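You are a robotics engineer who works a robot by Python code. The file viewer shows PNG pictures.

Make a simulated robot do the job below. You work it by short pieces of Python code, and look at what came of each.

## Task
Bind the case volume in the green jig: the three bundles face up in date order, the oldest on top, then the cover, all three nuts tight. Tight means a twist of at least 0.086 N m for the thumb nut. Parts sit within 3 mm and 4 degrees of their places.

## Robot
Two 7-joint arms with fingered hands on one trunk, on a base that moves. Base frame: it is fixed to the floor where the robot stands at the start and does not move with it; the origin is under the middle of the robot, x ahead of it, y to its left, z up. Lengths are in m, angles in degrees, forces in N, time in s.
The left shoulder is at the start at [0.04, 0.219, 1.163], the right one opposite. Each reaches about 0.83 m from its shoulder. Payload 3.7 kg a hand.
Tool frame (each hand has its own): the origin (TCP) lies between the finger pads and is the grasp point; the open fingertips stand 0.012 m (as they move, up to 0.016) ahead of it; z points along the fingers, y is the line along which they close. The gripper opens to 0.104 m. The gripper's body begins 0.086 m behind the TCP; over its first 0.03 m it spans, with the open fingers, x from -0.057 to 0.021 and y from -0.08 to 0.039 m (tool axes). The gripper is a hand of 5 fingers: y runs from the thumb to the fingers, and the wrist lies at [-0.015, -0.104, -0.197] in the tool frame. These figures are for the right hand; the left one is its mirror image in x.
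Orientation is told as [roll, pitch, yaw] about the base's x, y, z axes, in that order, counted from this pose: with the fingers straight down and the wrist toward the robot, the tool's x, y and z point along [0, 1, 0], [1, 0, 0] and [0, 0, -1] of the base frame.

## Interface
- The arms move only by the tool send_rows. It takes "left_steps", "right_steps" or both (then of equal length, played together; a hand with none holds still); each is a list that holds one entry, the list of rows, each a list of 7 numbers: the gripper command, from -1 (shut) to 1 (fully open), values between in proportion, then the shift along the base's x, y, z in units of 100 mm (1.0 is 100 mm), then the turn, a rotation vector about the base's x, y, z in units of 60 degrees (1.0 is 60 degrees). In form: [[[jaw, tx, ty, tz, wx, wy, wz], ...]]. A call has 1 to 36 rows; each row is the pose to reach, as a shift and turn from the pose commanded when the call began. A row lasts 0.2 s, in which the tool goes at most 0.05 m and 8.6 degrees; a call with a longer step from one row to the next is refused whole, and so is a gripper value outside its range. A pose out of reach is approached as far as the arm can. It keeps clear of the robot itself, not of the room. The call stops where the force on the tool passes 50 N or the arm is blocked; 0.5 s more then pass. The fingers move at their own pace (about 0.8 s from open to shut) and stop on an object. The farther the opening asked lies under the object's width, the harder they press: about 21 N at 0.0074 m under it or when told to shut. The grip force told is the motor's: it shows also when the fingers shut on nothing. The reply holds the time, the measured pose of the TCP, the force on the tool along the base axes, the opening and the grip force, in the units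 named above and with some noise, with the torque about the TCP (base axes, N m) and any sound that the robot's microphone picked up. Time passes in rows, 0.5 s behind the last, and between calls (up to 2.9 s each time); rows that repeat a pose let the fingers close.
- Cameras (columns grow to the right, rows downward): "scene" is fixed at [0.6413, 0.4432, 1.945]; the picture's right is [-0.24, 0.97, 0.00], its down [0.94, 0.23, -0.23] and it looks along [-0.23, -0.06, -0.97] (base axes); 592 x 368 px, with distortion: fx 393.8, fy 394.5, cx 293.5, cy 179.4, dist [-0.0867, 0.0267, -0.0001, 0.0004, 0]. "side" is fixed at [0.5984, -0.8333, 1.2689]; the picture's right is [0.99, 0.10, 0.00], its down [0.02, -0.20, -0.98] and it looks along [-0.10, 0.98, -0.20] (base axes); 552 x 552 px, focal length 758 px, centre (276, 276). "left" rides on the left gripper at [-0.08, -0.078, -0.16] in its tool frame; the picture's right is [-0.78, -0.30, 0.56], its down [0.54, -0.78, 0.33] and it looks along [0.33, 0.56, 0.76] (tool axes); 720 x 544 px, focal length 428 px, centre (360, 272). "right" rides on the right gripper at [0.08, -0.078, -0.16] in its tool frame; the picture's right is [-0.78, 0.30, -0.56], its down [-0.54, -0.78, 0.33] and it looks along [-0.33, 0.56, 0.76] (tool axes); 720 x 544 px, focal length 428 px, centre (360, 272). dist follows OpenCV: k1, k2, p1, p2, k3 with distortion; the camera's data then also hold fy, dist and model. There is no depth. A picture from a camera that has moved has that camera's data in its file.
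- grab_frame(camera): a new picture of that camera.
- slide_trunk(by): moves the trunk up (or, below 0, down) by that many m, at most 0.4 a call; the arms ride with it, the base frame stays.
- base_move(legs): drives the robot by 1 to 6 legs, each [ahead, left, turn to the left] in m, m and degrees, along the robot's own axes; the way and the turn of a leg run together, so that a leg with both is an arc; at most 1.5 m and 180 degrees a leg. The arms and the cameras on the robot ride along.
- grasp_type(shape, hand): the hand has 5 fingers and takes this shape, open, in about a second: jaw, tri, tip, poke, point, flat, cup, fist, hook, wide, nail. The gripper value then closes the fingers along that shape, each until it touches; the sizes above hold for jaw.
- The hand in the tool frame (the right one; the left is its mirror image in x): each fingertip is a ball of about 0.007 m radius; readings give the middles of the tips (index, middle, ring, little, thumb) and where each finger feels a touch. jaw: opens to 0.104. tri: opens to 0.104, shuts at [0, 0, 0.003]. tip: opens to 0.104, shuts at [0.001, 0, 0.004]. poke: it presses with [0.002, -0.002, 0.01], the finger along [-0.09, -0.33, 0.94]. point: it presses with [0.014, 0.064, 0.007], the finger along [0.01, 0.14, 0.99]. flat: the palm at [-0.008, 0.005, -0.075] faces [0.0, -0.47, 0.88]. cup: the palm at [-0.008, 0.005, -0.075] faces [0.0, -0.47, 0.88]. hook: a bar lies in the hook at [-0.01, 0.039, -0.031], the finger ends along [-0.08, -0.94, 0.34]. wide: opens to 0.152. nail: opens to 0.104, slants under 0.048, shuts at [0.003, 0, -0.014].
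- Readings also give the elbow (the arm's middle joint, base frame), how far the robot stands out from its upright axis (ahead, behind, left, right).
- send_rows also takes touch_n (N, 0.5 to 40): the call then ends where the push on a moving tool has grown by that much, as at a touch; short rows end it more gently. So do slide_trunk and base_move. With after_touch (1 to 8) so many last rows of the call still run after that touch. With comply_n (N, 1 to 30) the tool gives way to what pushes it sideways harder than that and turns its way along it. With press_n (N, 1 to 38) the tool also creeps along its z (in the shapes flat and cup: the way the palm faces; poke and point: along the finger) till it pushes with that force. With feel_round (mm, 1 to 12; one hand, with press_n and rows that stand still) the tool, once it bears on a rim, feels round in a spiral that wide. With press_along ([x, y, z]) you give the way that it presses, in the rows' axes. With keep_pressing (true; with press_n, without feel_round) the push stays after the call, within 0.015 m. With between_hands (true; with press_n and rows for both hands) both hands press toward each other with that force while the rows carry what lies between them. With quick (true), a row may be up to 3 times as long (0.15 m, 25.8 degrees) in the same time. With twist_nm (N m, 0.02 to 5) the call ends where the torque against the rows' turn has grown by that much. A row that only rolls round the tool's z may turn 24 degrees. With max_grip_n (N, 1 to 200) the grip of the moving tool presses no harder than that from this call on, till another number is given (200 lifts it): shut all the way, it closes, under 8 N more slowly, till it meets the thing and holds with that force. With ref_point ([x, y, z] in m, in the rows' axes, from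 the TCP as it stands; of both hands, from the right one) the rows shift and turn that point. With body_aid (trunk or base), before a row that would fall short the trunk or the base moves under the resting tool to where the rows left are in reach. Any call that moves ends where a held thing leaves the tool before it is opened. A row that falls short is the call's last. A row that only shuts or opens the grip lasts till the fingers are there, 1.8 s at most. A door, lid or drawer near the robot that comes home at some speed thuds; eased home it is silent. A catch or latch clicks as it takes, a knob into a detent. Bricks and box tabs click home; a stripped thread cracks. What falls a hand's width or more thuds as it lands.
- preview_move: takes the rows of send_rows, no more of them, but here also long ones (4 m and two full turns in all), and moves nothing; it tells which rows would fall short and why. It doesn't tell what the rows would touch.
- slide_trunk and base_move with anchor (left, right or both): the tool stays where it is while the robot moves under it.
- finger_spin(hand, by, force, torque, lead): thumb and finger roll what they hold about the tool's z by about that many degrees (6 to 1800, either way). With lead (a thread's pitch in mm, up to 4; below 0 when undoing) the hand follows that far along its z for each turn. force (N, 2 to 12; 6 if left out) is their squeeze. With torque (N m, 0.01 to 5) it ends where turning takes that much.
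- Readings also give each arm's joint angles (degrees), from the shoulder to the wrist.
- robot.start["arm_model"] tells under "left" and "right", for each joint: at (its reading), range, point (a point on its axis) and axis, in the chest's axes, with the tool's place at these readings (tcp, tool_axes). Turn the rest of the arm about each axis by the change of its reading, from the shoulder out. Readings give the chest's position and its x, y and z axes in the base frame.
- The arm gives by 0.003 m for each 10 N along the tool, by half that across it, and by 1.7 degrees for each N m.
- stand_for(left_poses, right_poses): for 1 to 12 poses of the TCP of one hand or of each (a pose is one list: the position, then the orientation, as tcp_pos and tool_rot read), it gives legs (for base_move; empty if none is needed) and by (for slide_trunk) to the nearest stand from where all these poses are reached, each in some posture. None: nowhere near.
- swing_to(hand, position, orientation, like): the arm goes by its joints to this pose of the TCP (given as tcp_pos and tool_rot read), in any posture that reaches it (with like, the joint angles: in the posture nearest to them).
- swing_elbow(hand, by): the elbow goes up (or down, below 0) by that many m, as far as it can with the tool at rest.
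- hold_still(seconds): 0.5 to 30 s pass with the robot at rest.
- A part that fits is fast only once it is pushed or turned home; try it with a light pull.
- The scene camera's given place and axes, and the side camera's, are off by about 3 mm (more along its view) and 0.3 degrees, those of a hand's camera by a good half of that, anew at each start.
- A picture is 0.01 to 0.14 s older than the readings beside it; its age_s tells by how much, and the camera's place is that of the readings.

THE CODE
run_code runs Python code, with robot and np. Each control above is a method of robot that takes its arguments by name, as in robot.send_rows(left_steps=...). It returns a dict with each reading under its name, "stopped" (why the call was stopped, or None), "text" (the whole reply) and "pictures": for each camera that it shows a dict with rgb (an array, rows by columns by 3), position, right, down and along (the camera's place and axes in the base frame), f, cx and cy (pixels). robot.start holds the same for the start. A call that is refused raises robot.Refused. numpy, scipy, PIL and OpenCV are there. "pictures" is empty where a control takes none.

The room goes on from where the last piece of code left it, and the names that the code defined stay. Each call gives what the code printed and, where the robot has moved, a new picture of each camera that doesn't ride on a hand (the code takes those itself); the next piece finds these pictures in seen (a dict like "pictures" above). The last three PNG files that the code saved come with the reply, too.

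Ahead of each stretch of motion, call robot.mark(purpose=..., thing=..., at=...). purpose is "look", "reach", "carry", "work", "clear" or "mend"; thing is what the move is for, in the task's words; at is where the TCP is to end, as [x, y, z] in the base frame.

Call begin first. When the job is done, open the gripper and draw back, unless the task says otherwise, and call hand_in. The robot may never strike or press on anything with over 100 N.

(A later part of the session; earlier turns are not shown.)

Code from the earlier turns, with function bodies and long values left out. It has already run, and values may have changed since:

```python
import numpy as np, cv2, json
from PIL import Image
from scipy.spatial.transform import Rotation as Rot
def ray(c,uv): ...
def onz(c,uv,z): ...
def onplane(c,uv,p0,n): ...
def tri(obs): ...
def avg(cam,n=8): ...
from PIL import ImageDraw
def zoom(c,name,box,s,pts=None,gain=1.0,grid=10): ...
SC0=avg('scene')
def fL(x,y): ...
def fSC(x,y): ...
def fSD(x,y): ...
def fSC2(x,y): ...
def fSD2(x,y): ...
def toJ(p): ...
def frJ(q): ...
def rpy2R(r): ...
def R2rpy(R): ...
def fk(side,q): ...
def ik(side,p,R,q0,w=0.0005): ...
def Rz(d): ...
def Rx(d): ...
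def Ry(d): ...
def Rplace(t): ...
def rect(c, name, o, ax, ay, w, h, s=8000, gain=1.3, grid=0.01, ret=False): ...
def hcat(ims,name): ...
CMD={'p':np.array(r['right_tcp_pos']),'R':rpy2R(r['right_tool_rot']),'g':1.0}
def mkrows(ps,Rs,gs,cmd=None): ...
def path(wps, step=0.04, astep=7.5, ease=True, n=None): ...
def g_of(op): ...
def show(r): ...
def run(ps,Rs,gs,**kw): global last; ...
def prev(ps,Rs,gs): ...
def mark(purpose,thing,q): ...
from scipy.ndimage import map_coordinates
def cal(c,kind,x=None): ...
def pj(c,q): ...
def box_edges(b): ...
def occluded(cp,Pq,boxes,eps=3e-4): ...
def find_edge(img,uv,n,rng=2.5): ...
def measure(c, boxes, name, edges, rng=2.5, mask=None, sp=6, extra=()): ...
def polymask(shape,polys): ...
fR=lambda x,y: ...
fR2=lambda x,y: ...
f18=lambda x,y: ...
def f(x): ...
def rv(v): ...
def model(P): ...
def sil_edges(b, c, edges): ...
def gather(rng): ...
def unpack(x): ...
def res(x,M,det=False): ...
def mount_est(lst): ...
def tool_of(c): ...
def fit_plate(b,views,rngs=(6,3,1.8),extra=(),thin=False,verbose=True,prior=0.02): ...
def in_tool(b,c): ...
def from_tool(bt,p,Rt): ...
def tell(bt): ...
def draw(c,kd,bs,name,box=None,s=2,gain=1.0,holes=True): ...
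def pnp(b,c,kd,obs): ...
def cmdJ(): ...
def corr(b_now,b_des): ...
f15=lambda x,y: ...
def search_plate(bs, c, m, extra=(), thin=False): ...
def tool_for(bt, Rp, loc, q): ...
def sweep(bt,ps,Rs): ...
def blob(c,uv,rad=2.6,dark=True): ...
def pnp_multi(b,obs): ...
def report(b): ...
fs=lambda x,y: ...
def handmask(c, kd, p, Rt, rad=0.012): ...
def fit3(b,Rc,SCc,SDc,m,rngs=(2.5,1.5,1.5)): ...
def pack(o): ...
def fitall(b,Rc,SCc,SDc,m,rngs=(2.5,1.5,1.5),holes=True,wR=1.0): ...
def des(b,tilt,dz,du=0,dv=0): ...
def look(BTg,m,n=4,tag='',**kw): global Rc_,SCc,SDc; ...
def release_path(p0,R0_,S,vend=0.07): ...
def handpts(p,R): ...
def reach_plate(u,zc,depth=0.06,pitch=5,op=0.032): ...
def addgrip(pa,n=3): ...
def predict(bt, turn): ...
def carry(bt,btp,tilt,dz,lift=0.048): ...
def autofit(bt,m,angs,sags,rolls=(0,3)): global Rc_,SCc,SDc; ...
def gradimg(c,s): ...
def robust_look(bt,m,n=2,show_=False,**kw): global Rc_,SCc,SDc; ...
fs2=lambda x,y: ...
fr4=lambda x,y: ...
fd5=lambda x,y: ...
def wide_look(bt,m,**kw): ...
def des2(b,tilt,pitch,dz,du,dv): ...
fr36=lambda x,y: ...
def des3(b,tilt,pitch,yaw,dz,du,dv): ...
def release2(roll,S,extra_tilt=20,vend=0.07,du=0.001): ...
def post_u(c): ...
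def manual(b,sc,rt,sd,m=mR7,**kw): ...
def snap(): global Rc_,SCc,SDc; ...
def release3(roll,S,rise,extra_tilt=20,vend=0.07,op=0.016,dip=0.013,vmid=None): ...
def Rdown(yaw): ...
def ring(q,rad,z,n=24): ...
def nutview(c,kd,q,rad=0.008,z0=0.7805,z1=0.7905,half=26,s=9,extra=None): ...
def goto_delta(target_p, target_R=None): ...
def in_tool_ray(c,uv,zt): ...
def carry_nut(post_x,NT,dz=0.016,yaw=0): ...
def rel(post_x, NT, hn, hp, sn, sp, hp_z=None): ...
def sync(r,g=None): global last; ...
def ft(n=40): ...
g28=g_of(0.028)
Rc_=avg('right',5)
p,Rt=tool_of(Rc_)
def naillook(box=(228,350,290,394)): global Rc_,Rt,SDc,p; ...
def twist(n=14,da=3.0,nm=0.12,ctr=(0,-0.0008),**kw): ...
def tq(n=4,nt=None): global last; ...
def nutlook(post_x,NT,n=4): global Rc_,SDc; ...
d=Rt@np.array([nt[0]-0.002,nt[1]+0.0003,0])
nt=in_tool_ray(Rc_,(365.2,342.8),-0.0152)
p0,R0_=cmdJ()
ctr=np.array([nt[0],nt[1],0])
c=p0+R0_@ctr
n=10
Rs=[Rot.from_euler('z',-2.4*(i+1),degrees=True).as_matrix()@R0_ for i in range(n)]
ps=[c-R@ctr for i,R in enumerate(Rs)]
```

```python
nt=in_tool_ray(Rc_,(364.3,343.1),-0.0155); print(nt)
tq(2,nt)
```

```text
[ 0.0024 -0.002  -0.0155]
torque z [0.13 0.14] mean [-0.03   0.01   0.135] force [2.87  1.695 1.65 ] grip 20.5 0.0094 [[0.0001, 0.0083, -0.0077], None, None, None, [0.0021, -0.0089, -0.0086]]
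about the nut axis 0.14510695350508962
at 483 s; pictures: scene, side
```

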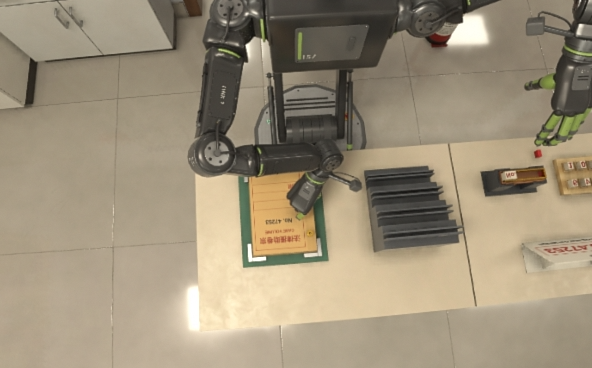

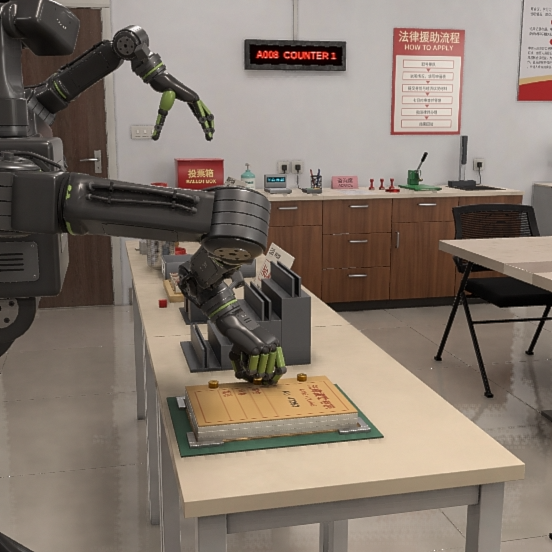

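```python
S_=avg('scene',10); SDc=avg('side',10)
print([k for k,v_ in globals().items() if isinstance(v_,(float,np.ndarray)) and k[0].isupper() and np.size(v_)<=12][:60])
def ortho(c,kind,z,name,u0=0.41,u1=0.71,v0=0.09,v1=0.32,s=4000):
    U,V=np.meshgrid(np.arange(u1,u0,-1/s),np.arange(v1,v0,-1/s),indexing='ij')
    P=np.stack([U.ravel(),V.ravel(),np.full(U.size,z)],1); uv=pj(cal(c,kind),P)
    im=np.stack([map_coordinates(c['rgb'][...,k].astype(float),[uv[:,1]-.5,uv[:,0]-.5],order=3) for k in range(3)],1).reshape(U.shape+(3,))
    im=Image.fromarray(np.clip(im,0,255).astype(np.uint8)); d=ImageDraw.Draw(im)
    for u in np.arange(0.42,0.71,0.02): d.line([0,(u1-u)*s,10,(u1-u)*s],fill=(255,0,0)); d.text((12,(u1-u)*s-5),'%.2f'%u,fill=(255,0,0))
    for v in np.arange(0.10,0.32,0.02): d.line([(v1-v)*s,0,(v1-v)*s,10],fill=(255,0,0)); d.text(((v1-v)*s+2,10),'%.2f'%v,fill=(255,0,0))
    im.save(name)
ortho(S_,'scene',0.8128,'a.png')
ortho(SC0,'scene',0.787,'b.png')
zoom(SDc,'c.png',(160,355,400,465),5)
```

```text
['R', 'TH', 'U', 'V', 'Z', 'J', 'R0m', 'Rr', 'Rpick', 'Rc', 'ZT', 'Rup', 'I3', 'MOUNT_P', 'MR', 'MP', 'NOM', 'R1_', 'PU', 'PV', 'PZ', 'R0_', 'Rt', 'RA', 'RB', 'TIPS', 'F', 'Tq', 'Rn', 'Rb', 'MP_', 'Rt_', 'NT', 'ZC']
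at 483 s; pictures: a.png, b.png, c.png
```

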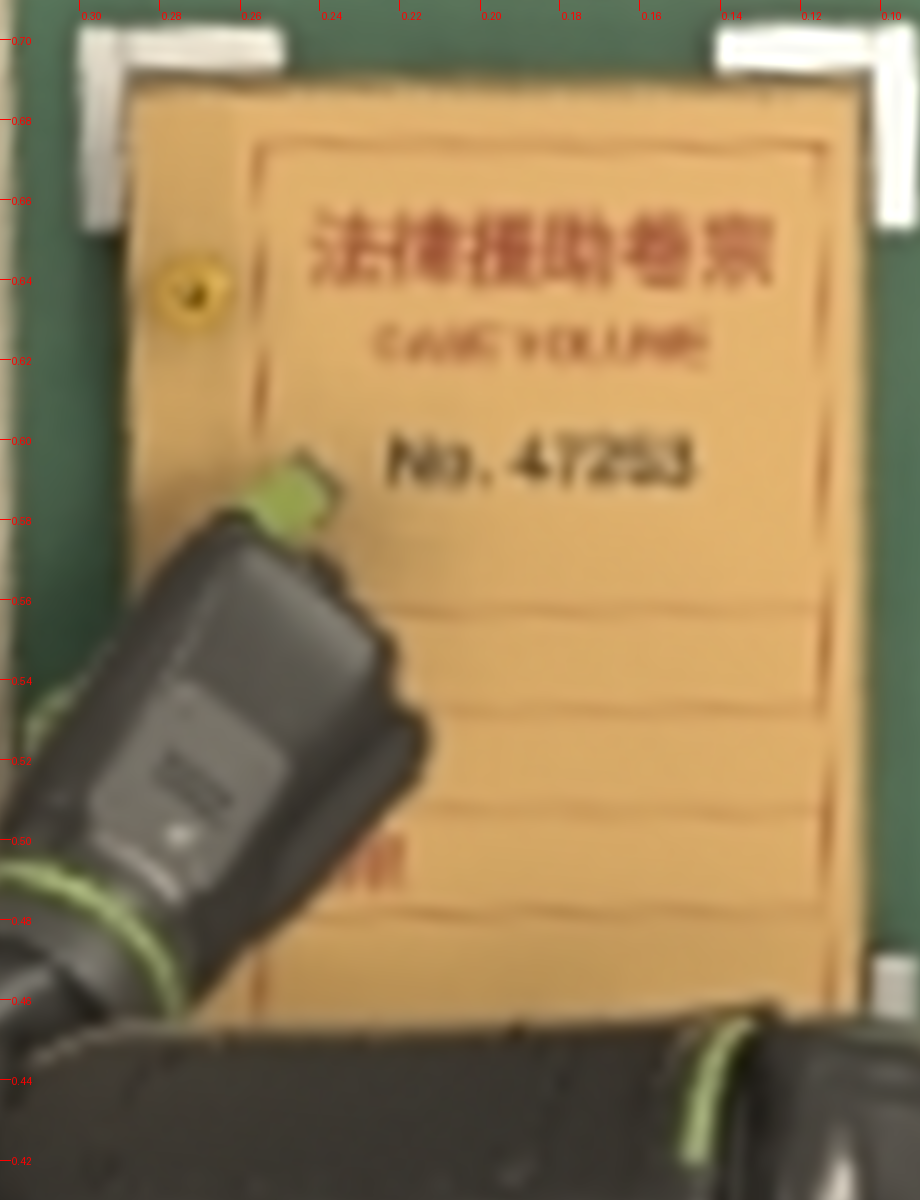

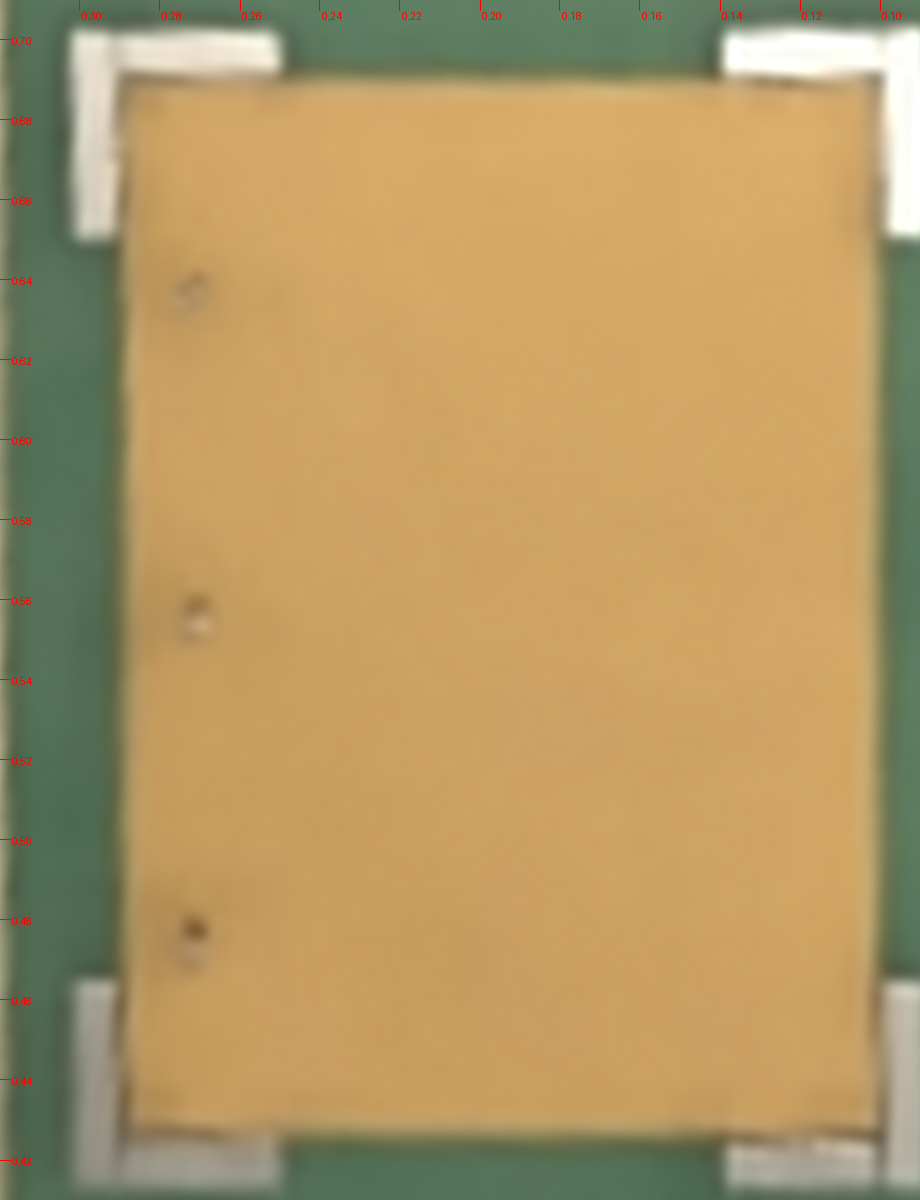

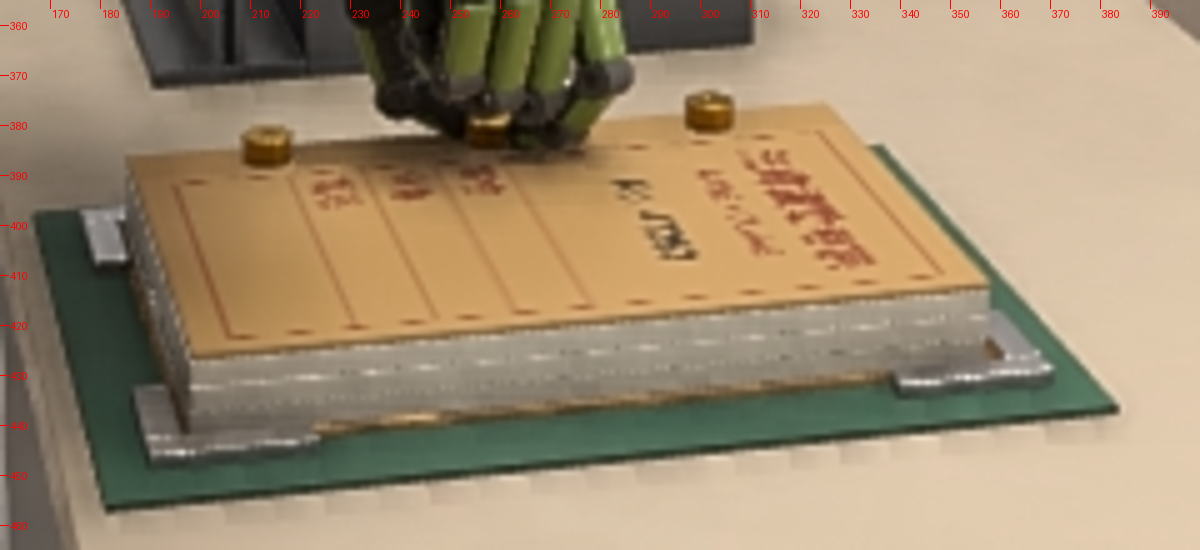

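```python
p0,R0_=cmdJ(); end=np.array([0.50,0.02,0.99])
mark('clear','case volume',end)
first=[p0+[0,0,0.0005],p0+[0,0,0.001]]
sv=dict(CMD); CMD['p']=frJ(first[-1]); CMD['g']=g28
pa=path([(p0+[0,0,0.025],R0_,g28),(np.array([0.555,0.255,0.885]),Rdown(-34),g28),(np.array([0.53,0.15,0.965]),Rdown(-20),1),(end,Rdown(-10),1)],step=0.036,astep=7.5); CMD.update(sv)
rows=[first+pa[0],[R0_]*2+pa[1],[g28]*2+pa[2]]
print(np.array(rows[0]).round(3),np.round(rows[2],2)); prev(*rows)
```

```text
[[0.556 0.269 0.808]
 [0.556 0.269 0.808]
 [0.556 0.269 0.827]
 [0.556 0.265 0.86 ]
 [0.555 0.252 0.89 ]
 [0.55  0.232 0.916]
 [0.544 0.206 0.936]
 [0.537 0.178 0.953]
 [0.53  0.148 0.966]
 [0.522 0.117 0.975]
 [0.515 0.086 0.983]
 [0.508 0.054 0.988]
 [0.503 0.031 0.99 ]
 [0.5   0.02  0.99 ]] [-0.46 -0.46 -0.46 -0.46 -0.39 -0.01  0.33  0.66  1.    1.    1.    1.    1.    1.  ]
every row is in reach
right fingertips at the last pose, as now bent (base frame): [[0.479, 0.182, 1.003], [0.467, 0.168, 1.048], [0.468, 0.152, 1.056], [0.467, 0.141, 1.06], [0.455, 0.178, 1.005]]
at 483 s; pictures: scene, side
```

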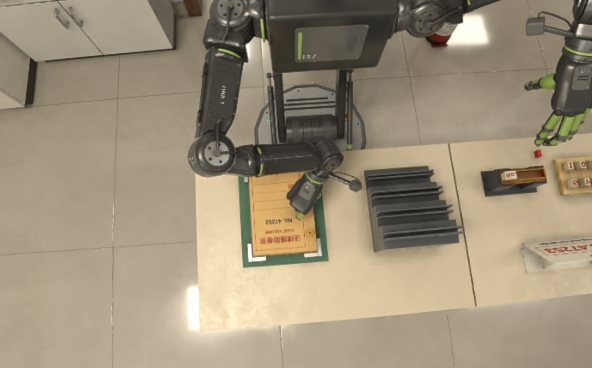

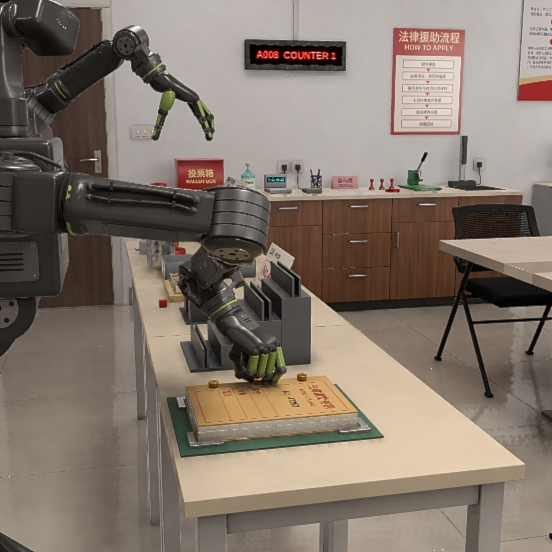

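```python
r=run(first,[R0_]*2,[g28]*2)
assert r['right_opening']>0.024
r=run(*pa)
S_=avg('scene',10); SDc=avg('side',10); Rc_=avg('right',3)
ortho(S_,'scene',0.8128,'a.png')
zoom(SDc,'b.png',(160,355,400,465),5)
Image.fromarray(Rc_['rgb']).save('c.png')
```

```text
t 484.9 stopped None | tcpJ [0.5567 0.2685 0.8082] rot [0.0, 0.0, -20.6] elbowJ [0.49 0.05 1.13]
   {'force': [-1.3, 0.7, 0.1], 'torque': [-0.03, -0.01, 0.0], 'opening': 0.0277, 'gripper_force': 0.1, 'joint angles': [84.8, 14.5, -116.1, 108.6, -128.8, 94.3, -38.5]}
   right_fingertips: [[0.0023, 0.0221, -0.013], [-0.0086, -0.0042, -0.0466], [-0.0253, -0.0066, -0.0556], [-0.0359, -0.0079, -0.0617], [0.0022, -0.0221, -0.0154]]
   right joints allow a turn about the tool's z of: [280.0, -100.0]
   chest position: [0.0217, 0.3674, 1.1672]
t 488.3 stopped None | tcpJ [0.5011 0.0184 0.9893] rot [0.0, 0.3, 8.4] elbowJ [ 0.2  -0.19  1.17]
   {'force': [0.5, -0.3, -0.1], 'torque': [-0.01, 0.0, -0.01], 'opening': 0.0981, 'gripper_force': 0.1, 'joint angles': [114.4, 88.2, -109.5, 140.8, -118.8, 75.8, -114.4]}
   right_fingertips: [[0.0, 0.0585, 0.0018], [-0.0086, -0.0042, -0.0466], [-0.0253, -0.0066, -0.0556], [-0.0359, -0.0079, -0.0617], [0.0002, -0.0592, 0.0005]]
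   right joints allow a turn about the tool's z of: [310.0, -30.0]
   chest position: [0.0206, 0.3653, 1.1663]
at 488 s; pictures: scene, side, a.png, b.png, c.png
```

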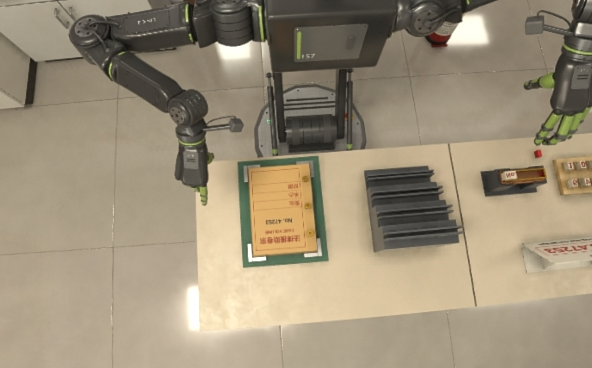

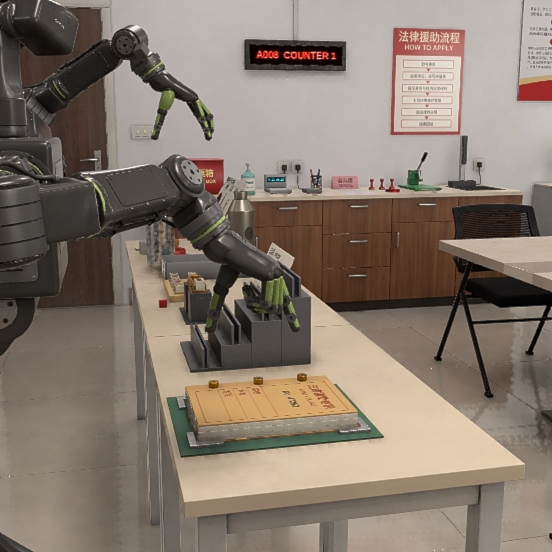

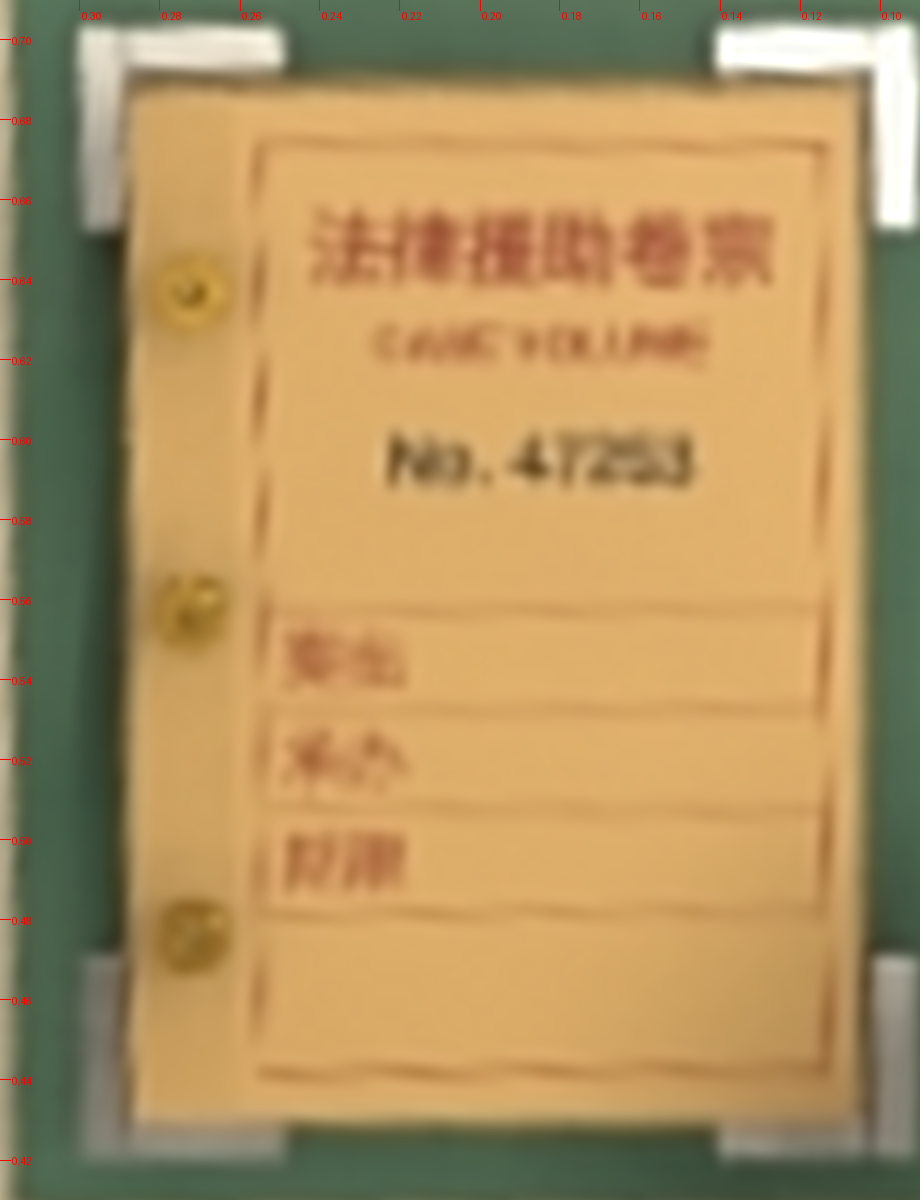

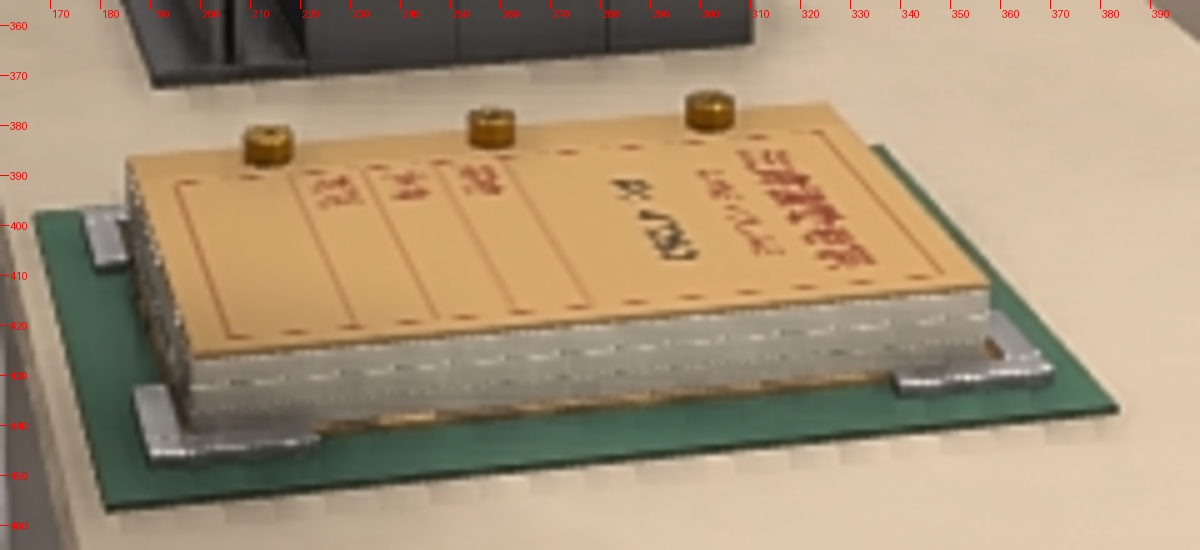

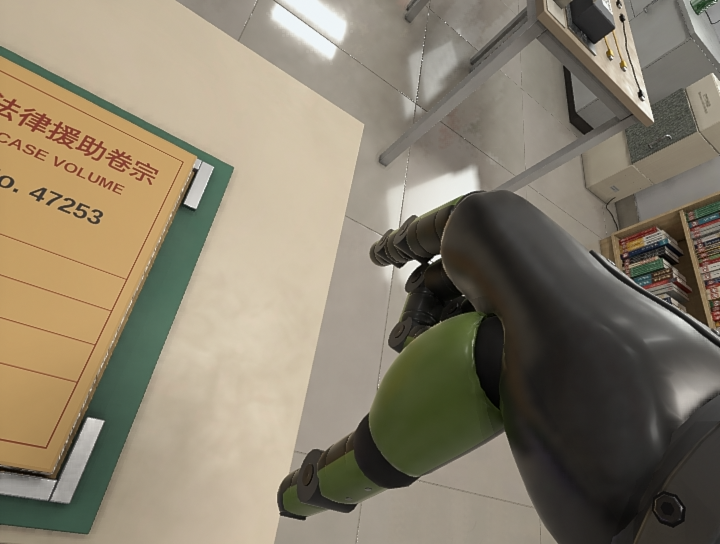

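```python
a=Image.fromarray(robot.start['pictures']['scene']['rgb']).crop((180,110,592,345)).resize((1030,588),Image.BICUBIC)
b=Image.fromarray(S_['rgb']).crop((180,110,592,345)).resize((1030,588),Image.BICUBIC)
im=Image.new('RGB',(1030,1176)); im.paste(a,(0,0)); im.paste(b,(0,588)); im.save('a.png')
```

```text
at 488 s; pictures: a.png
```

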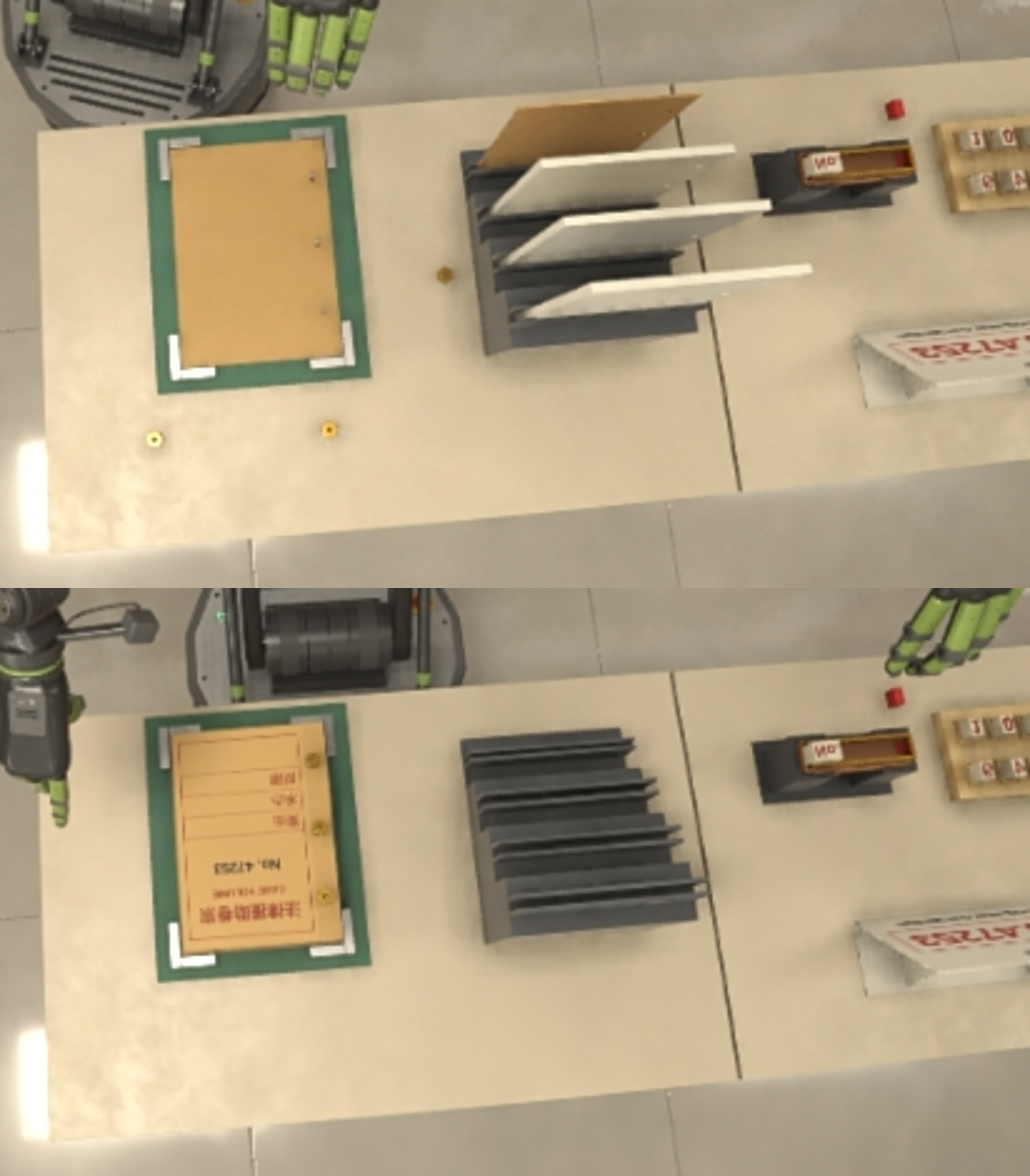

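Request:
hand_in()

```text
Handed in.
```

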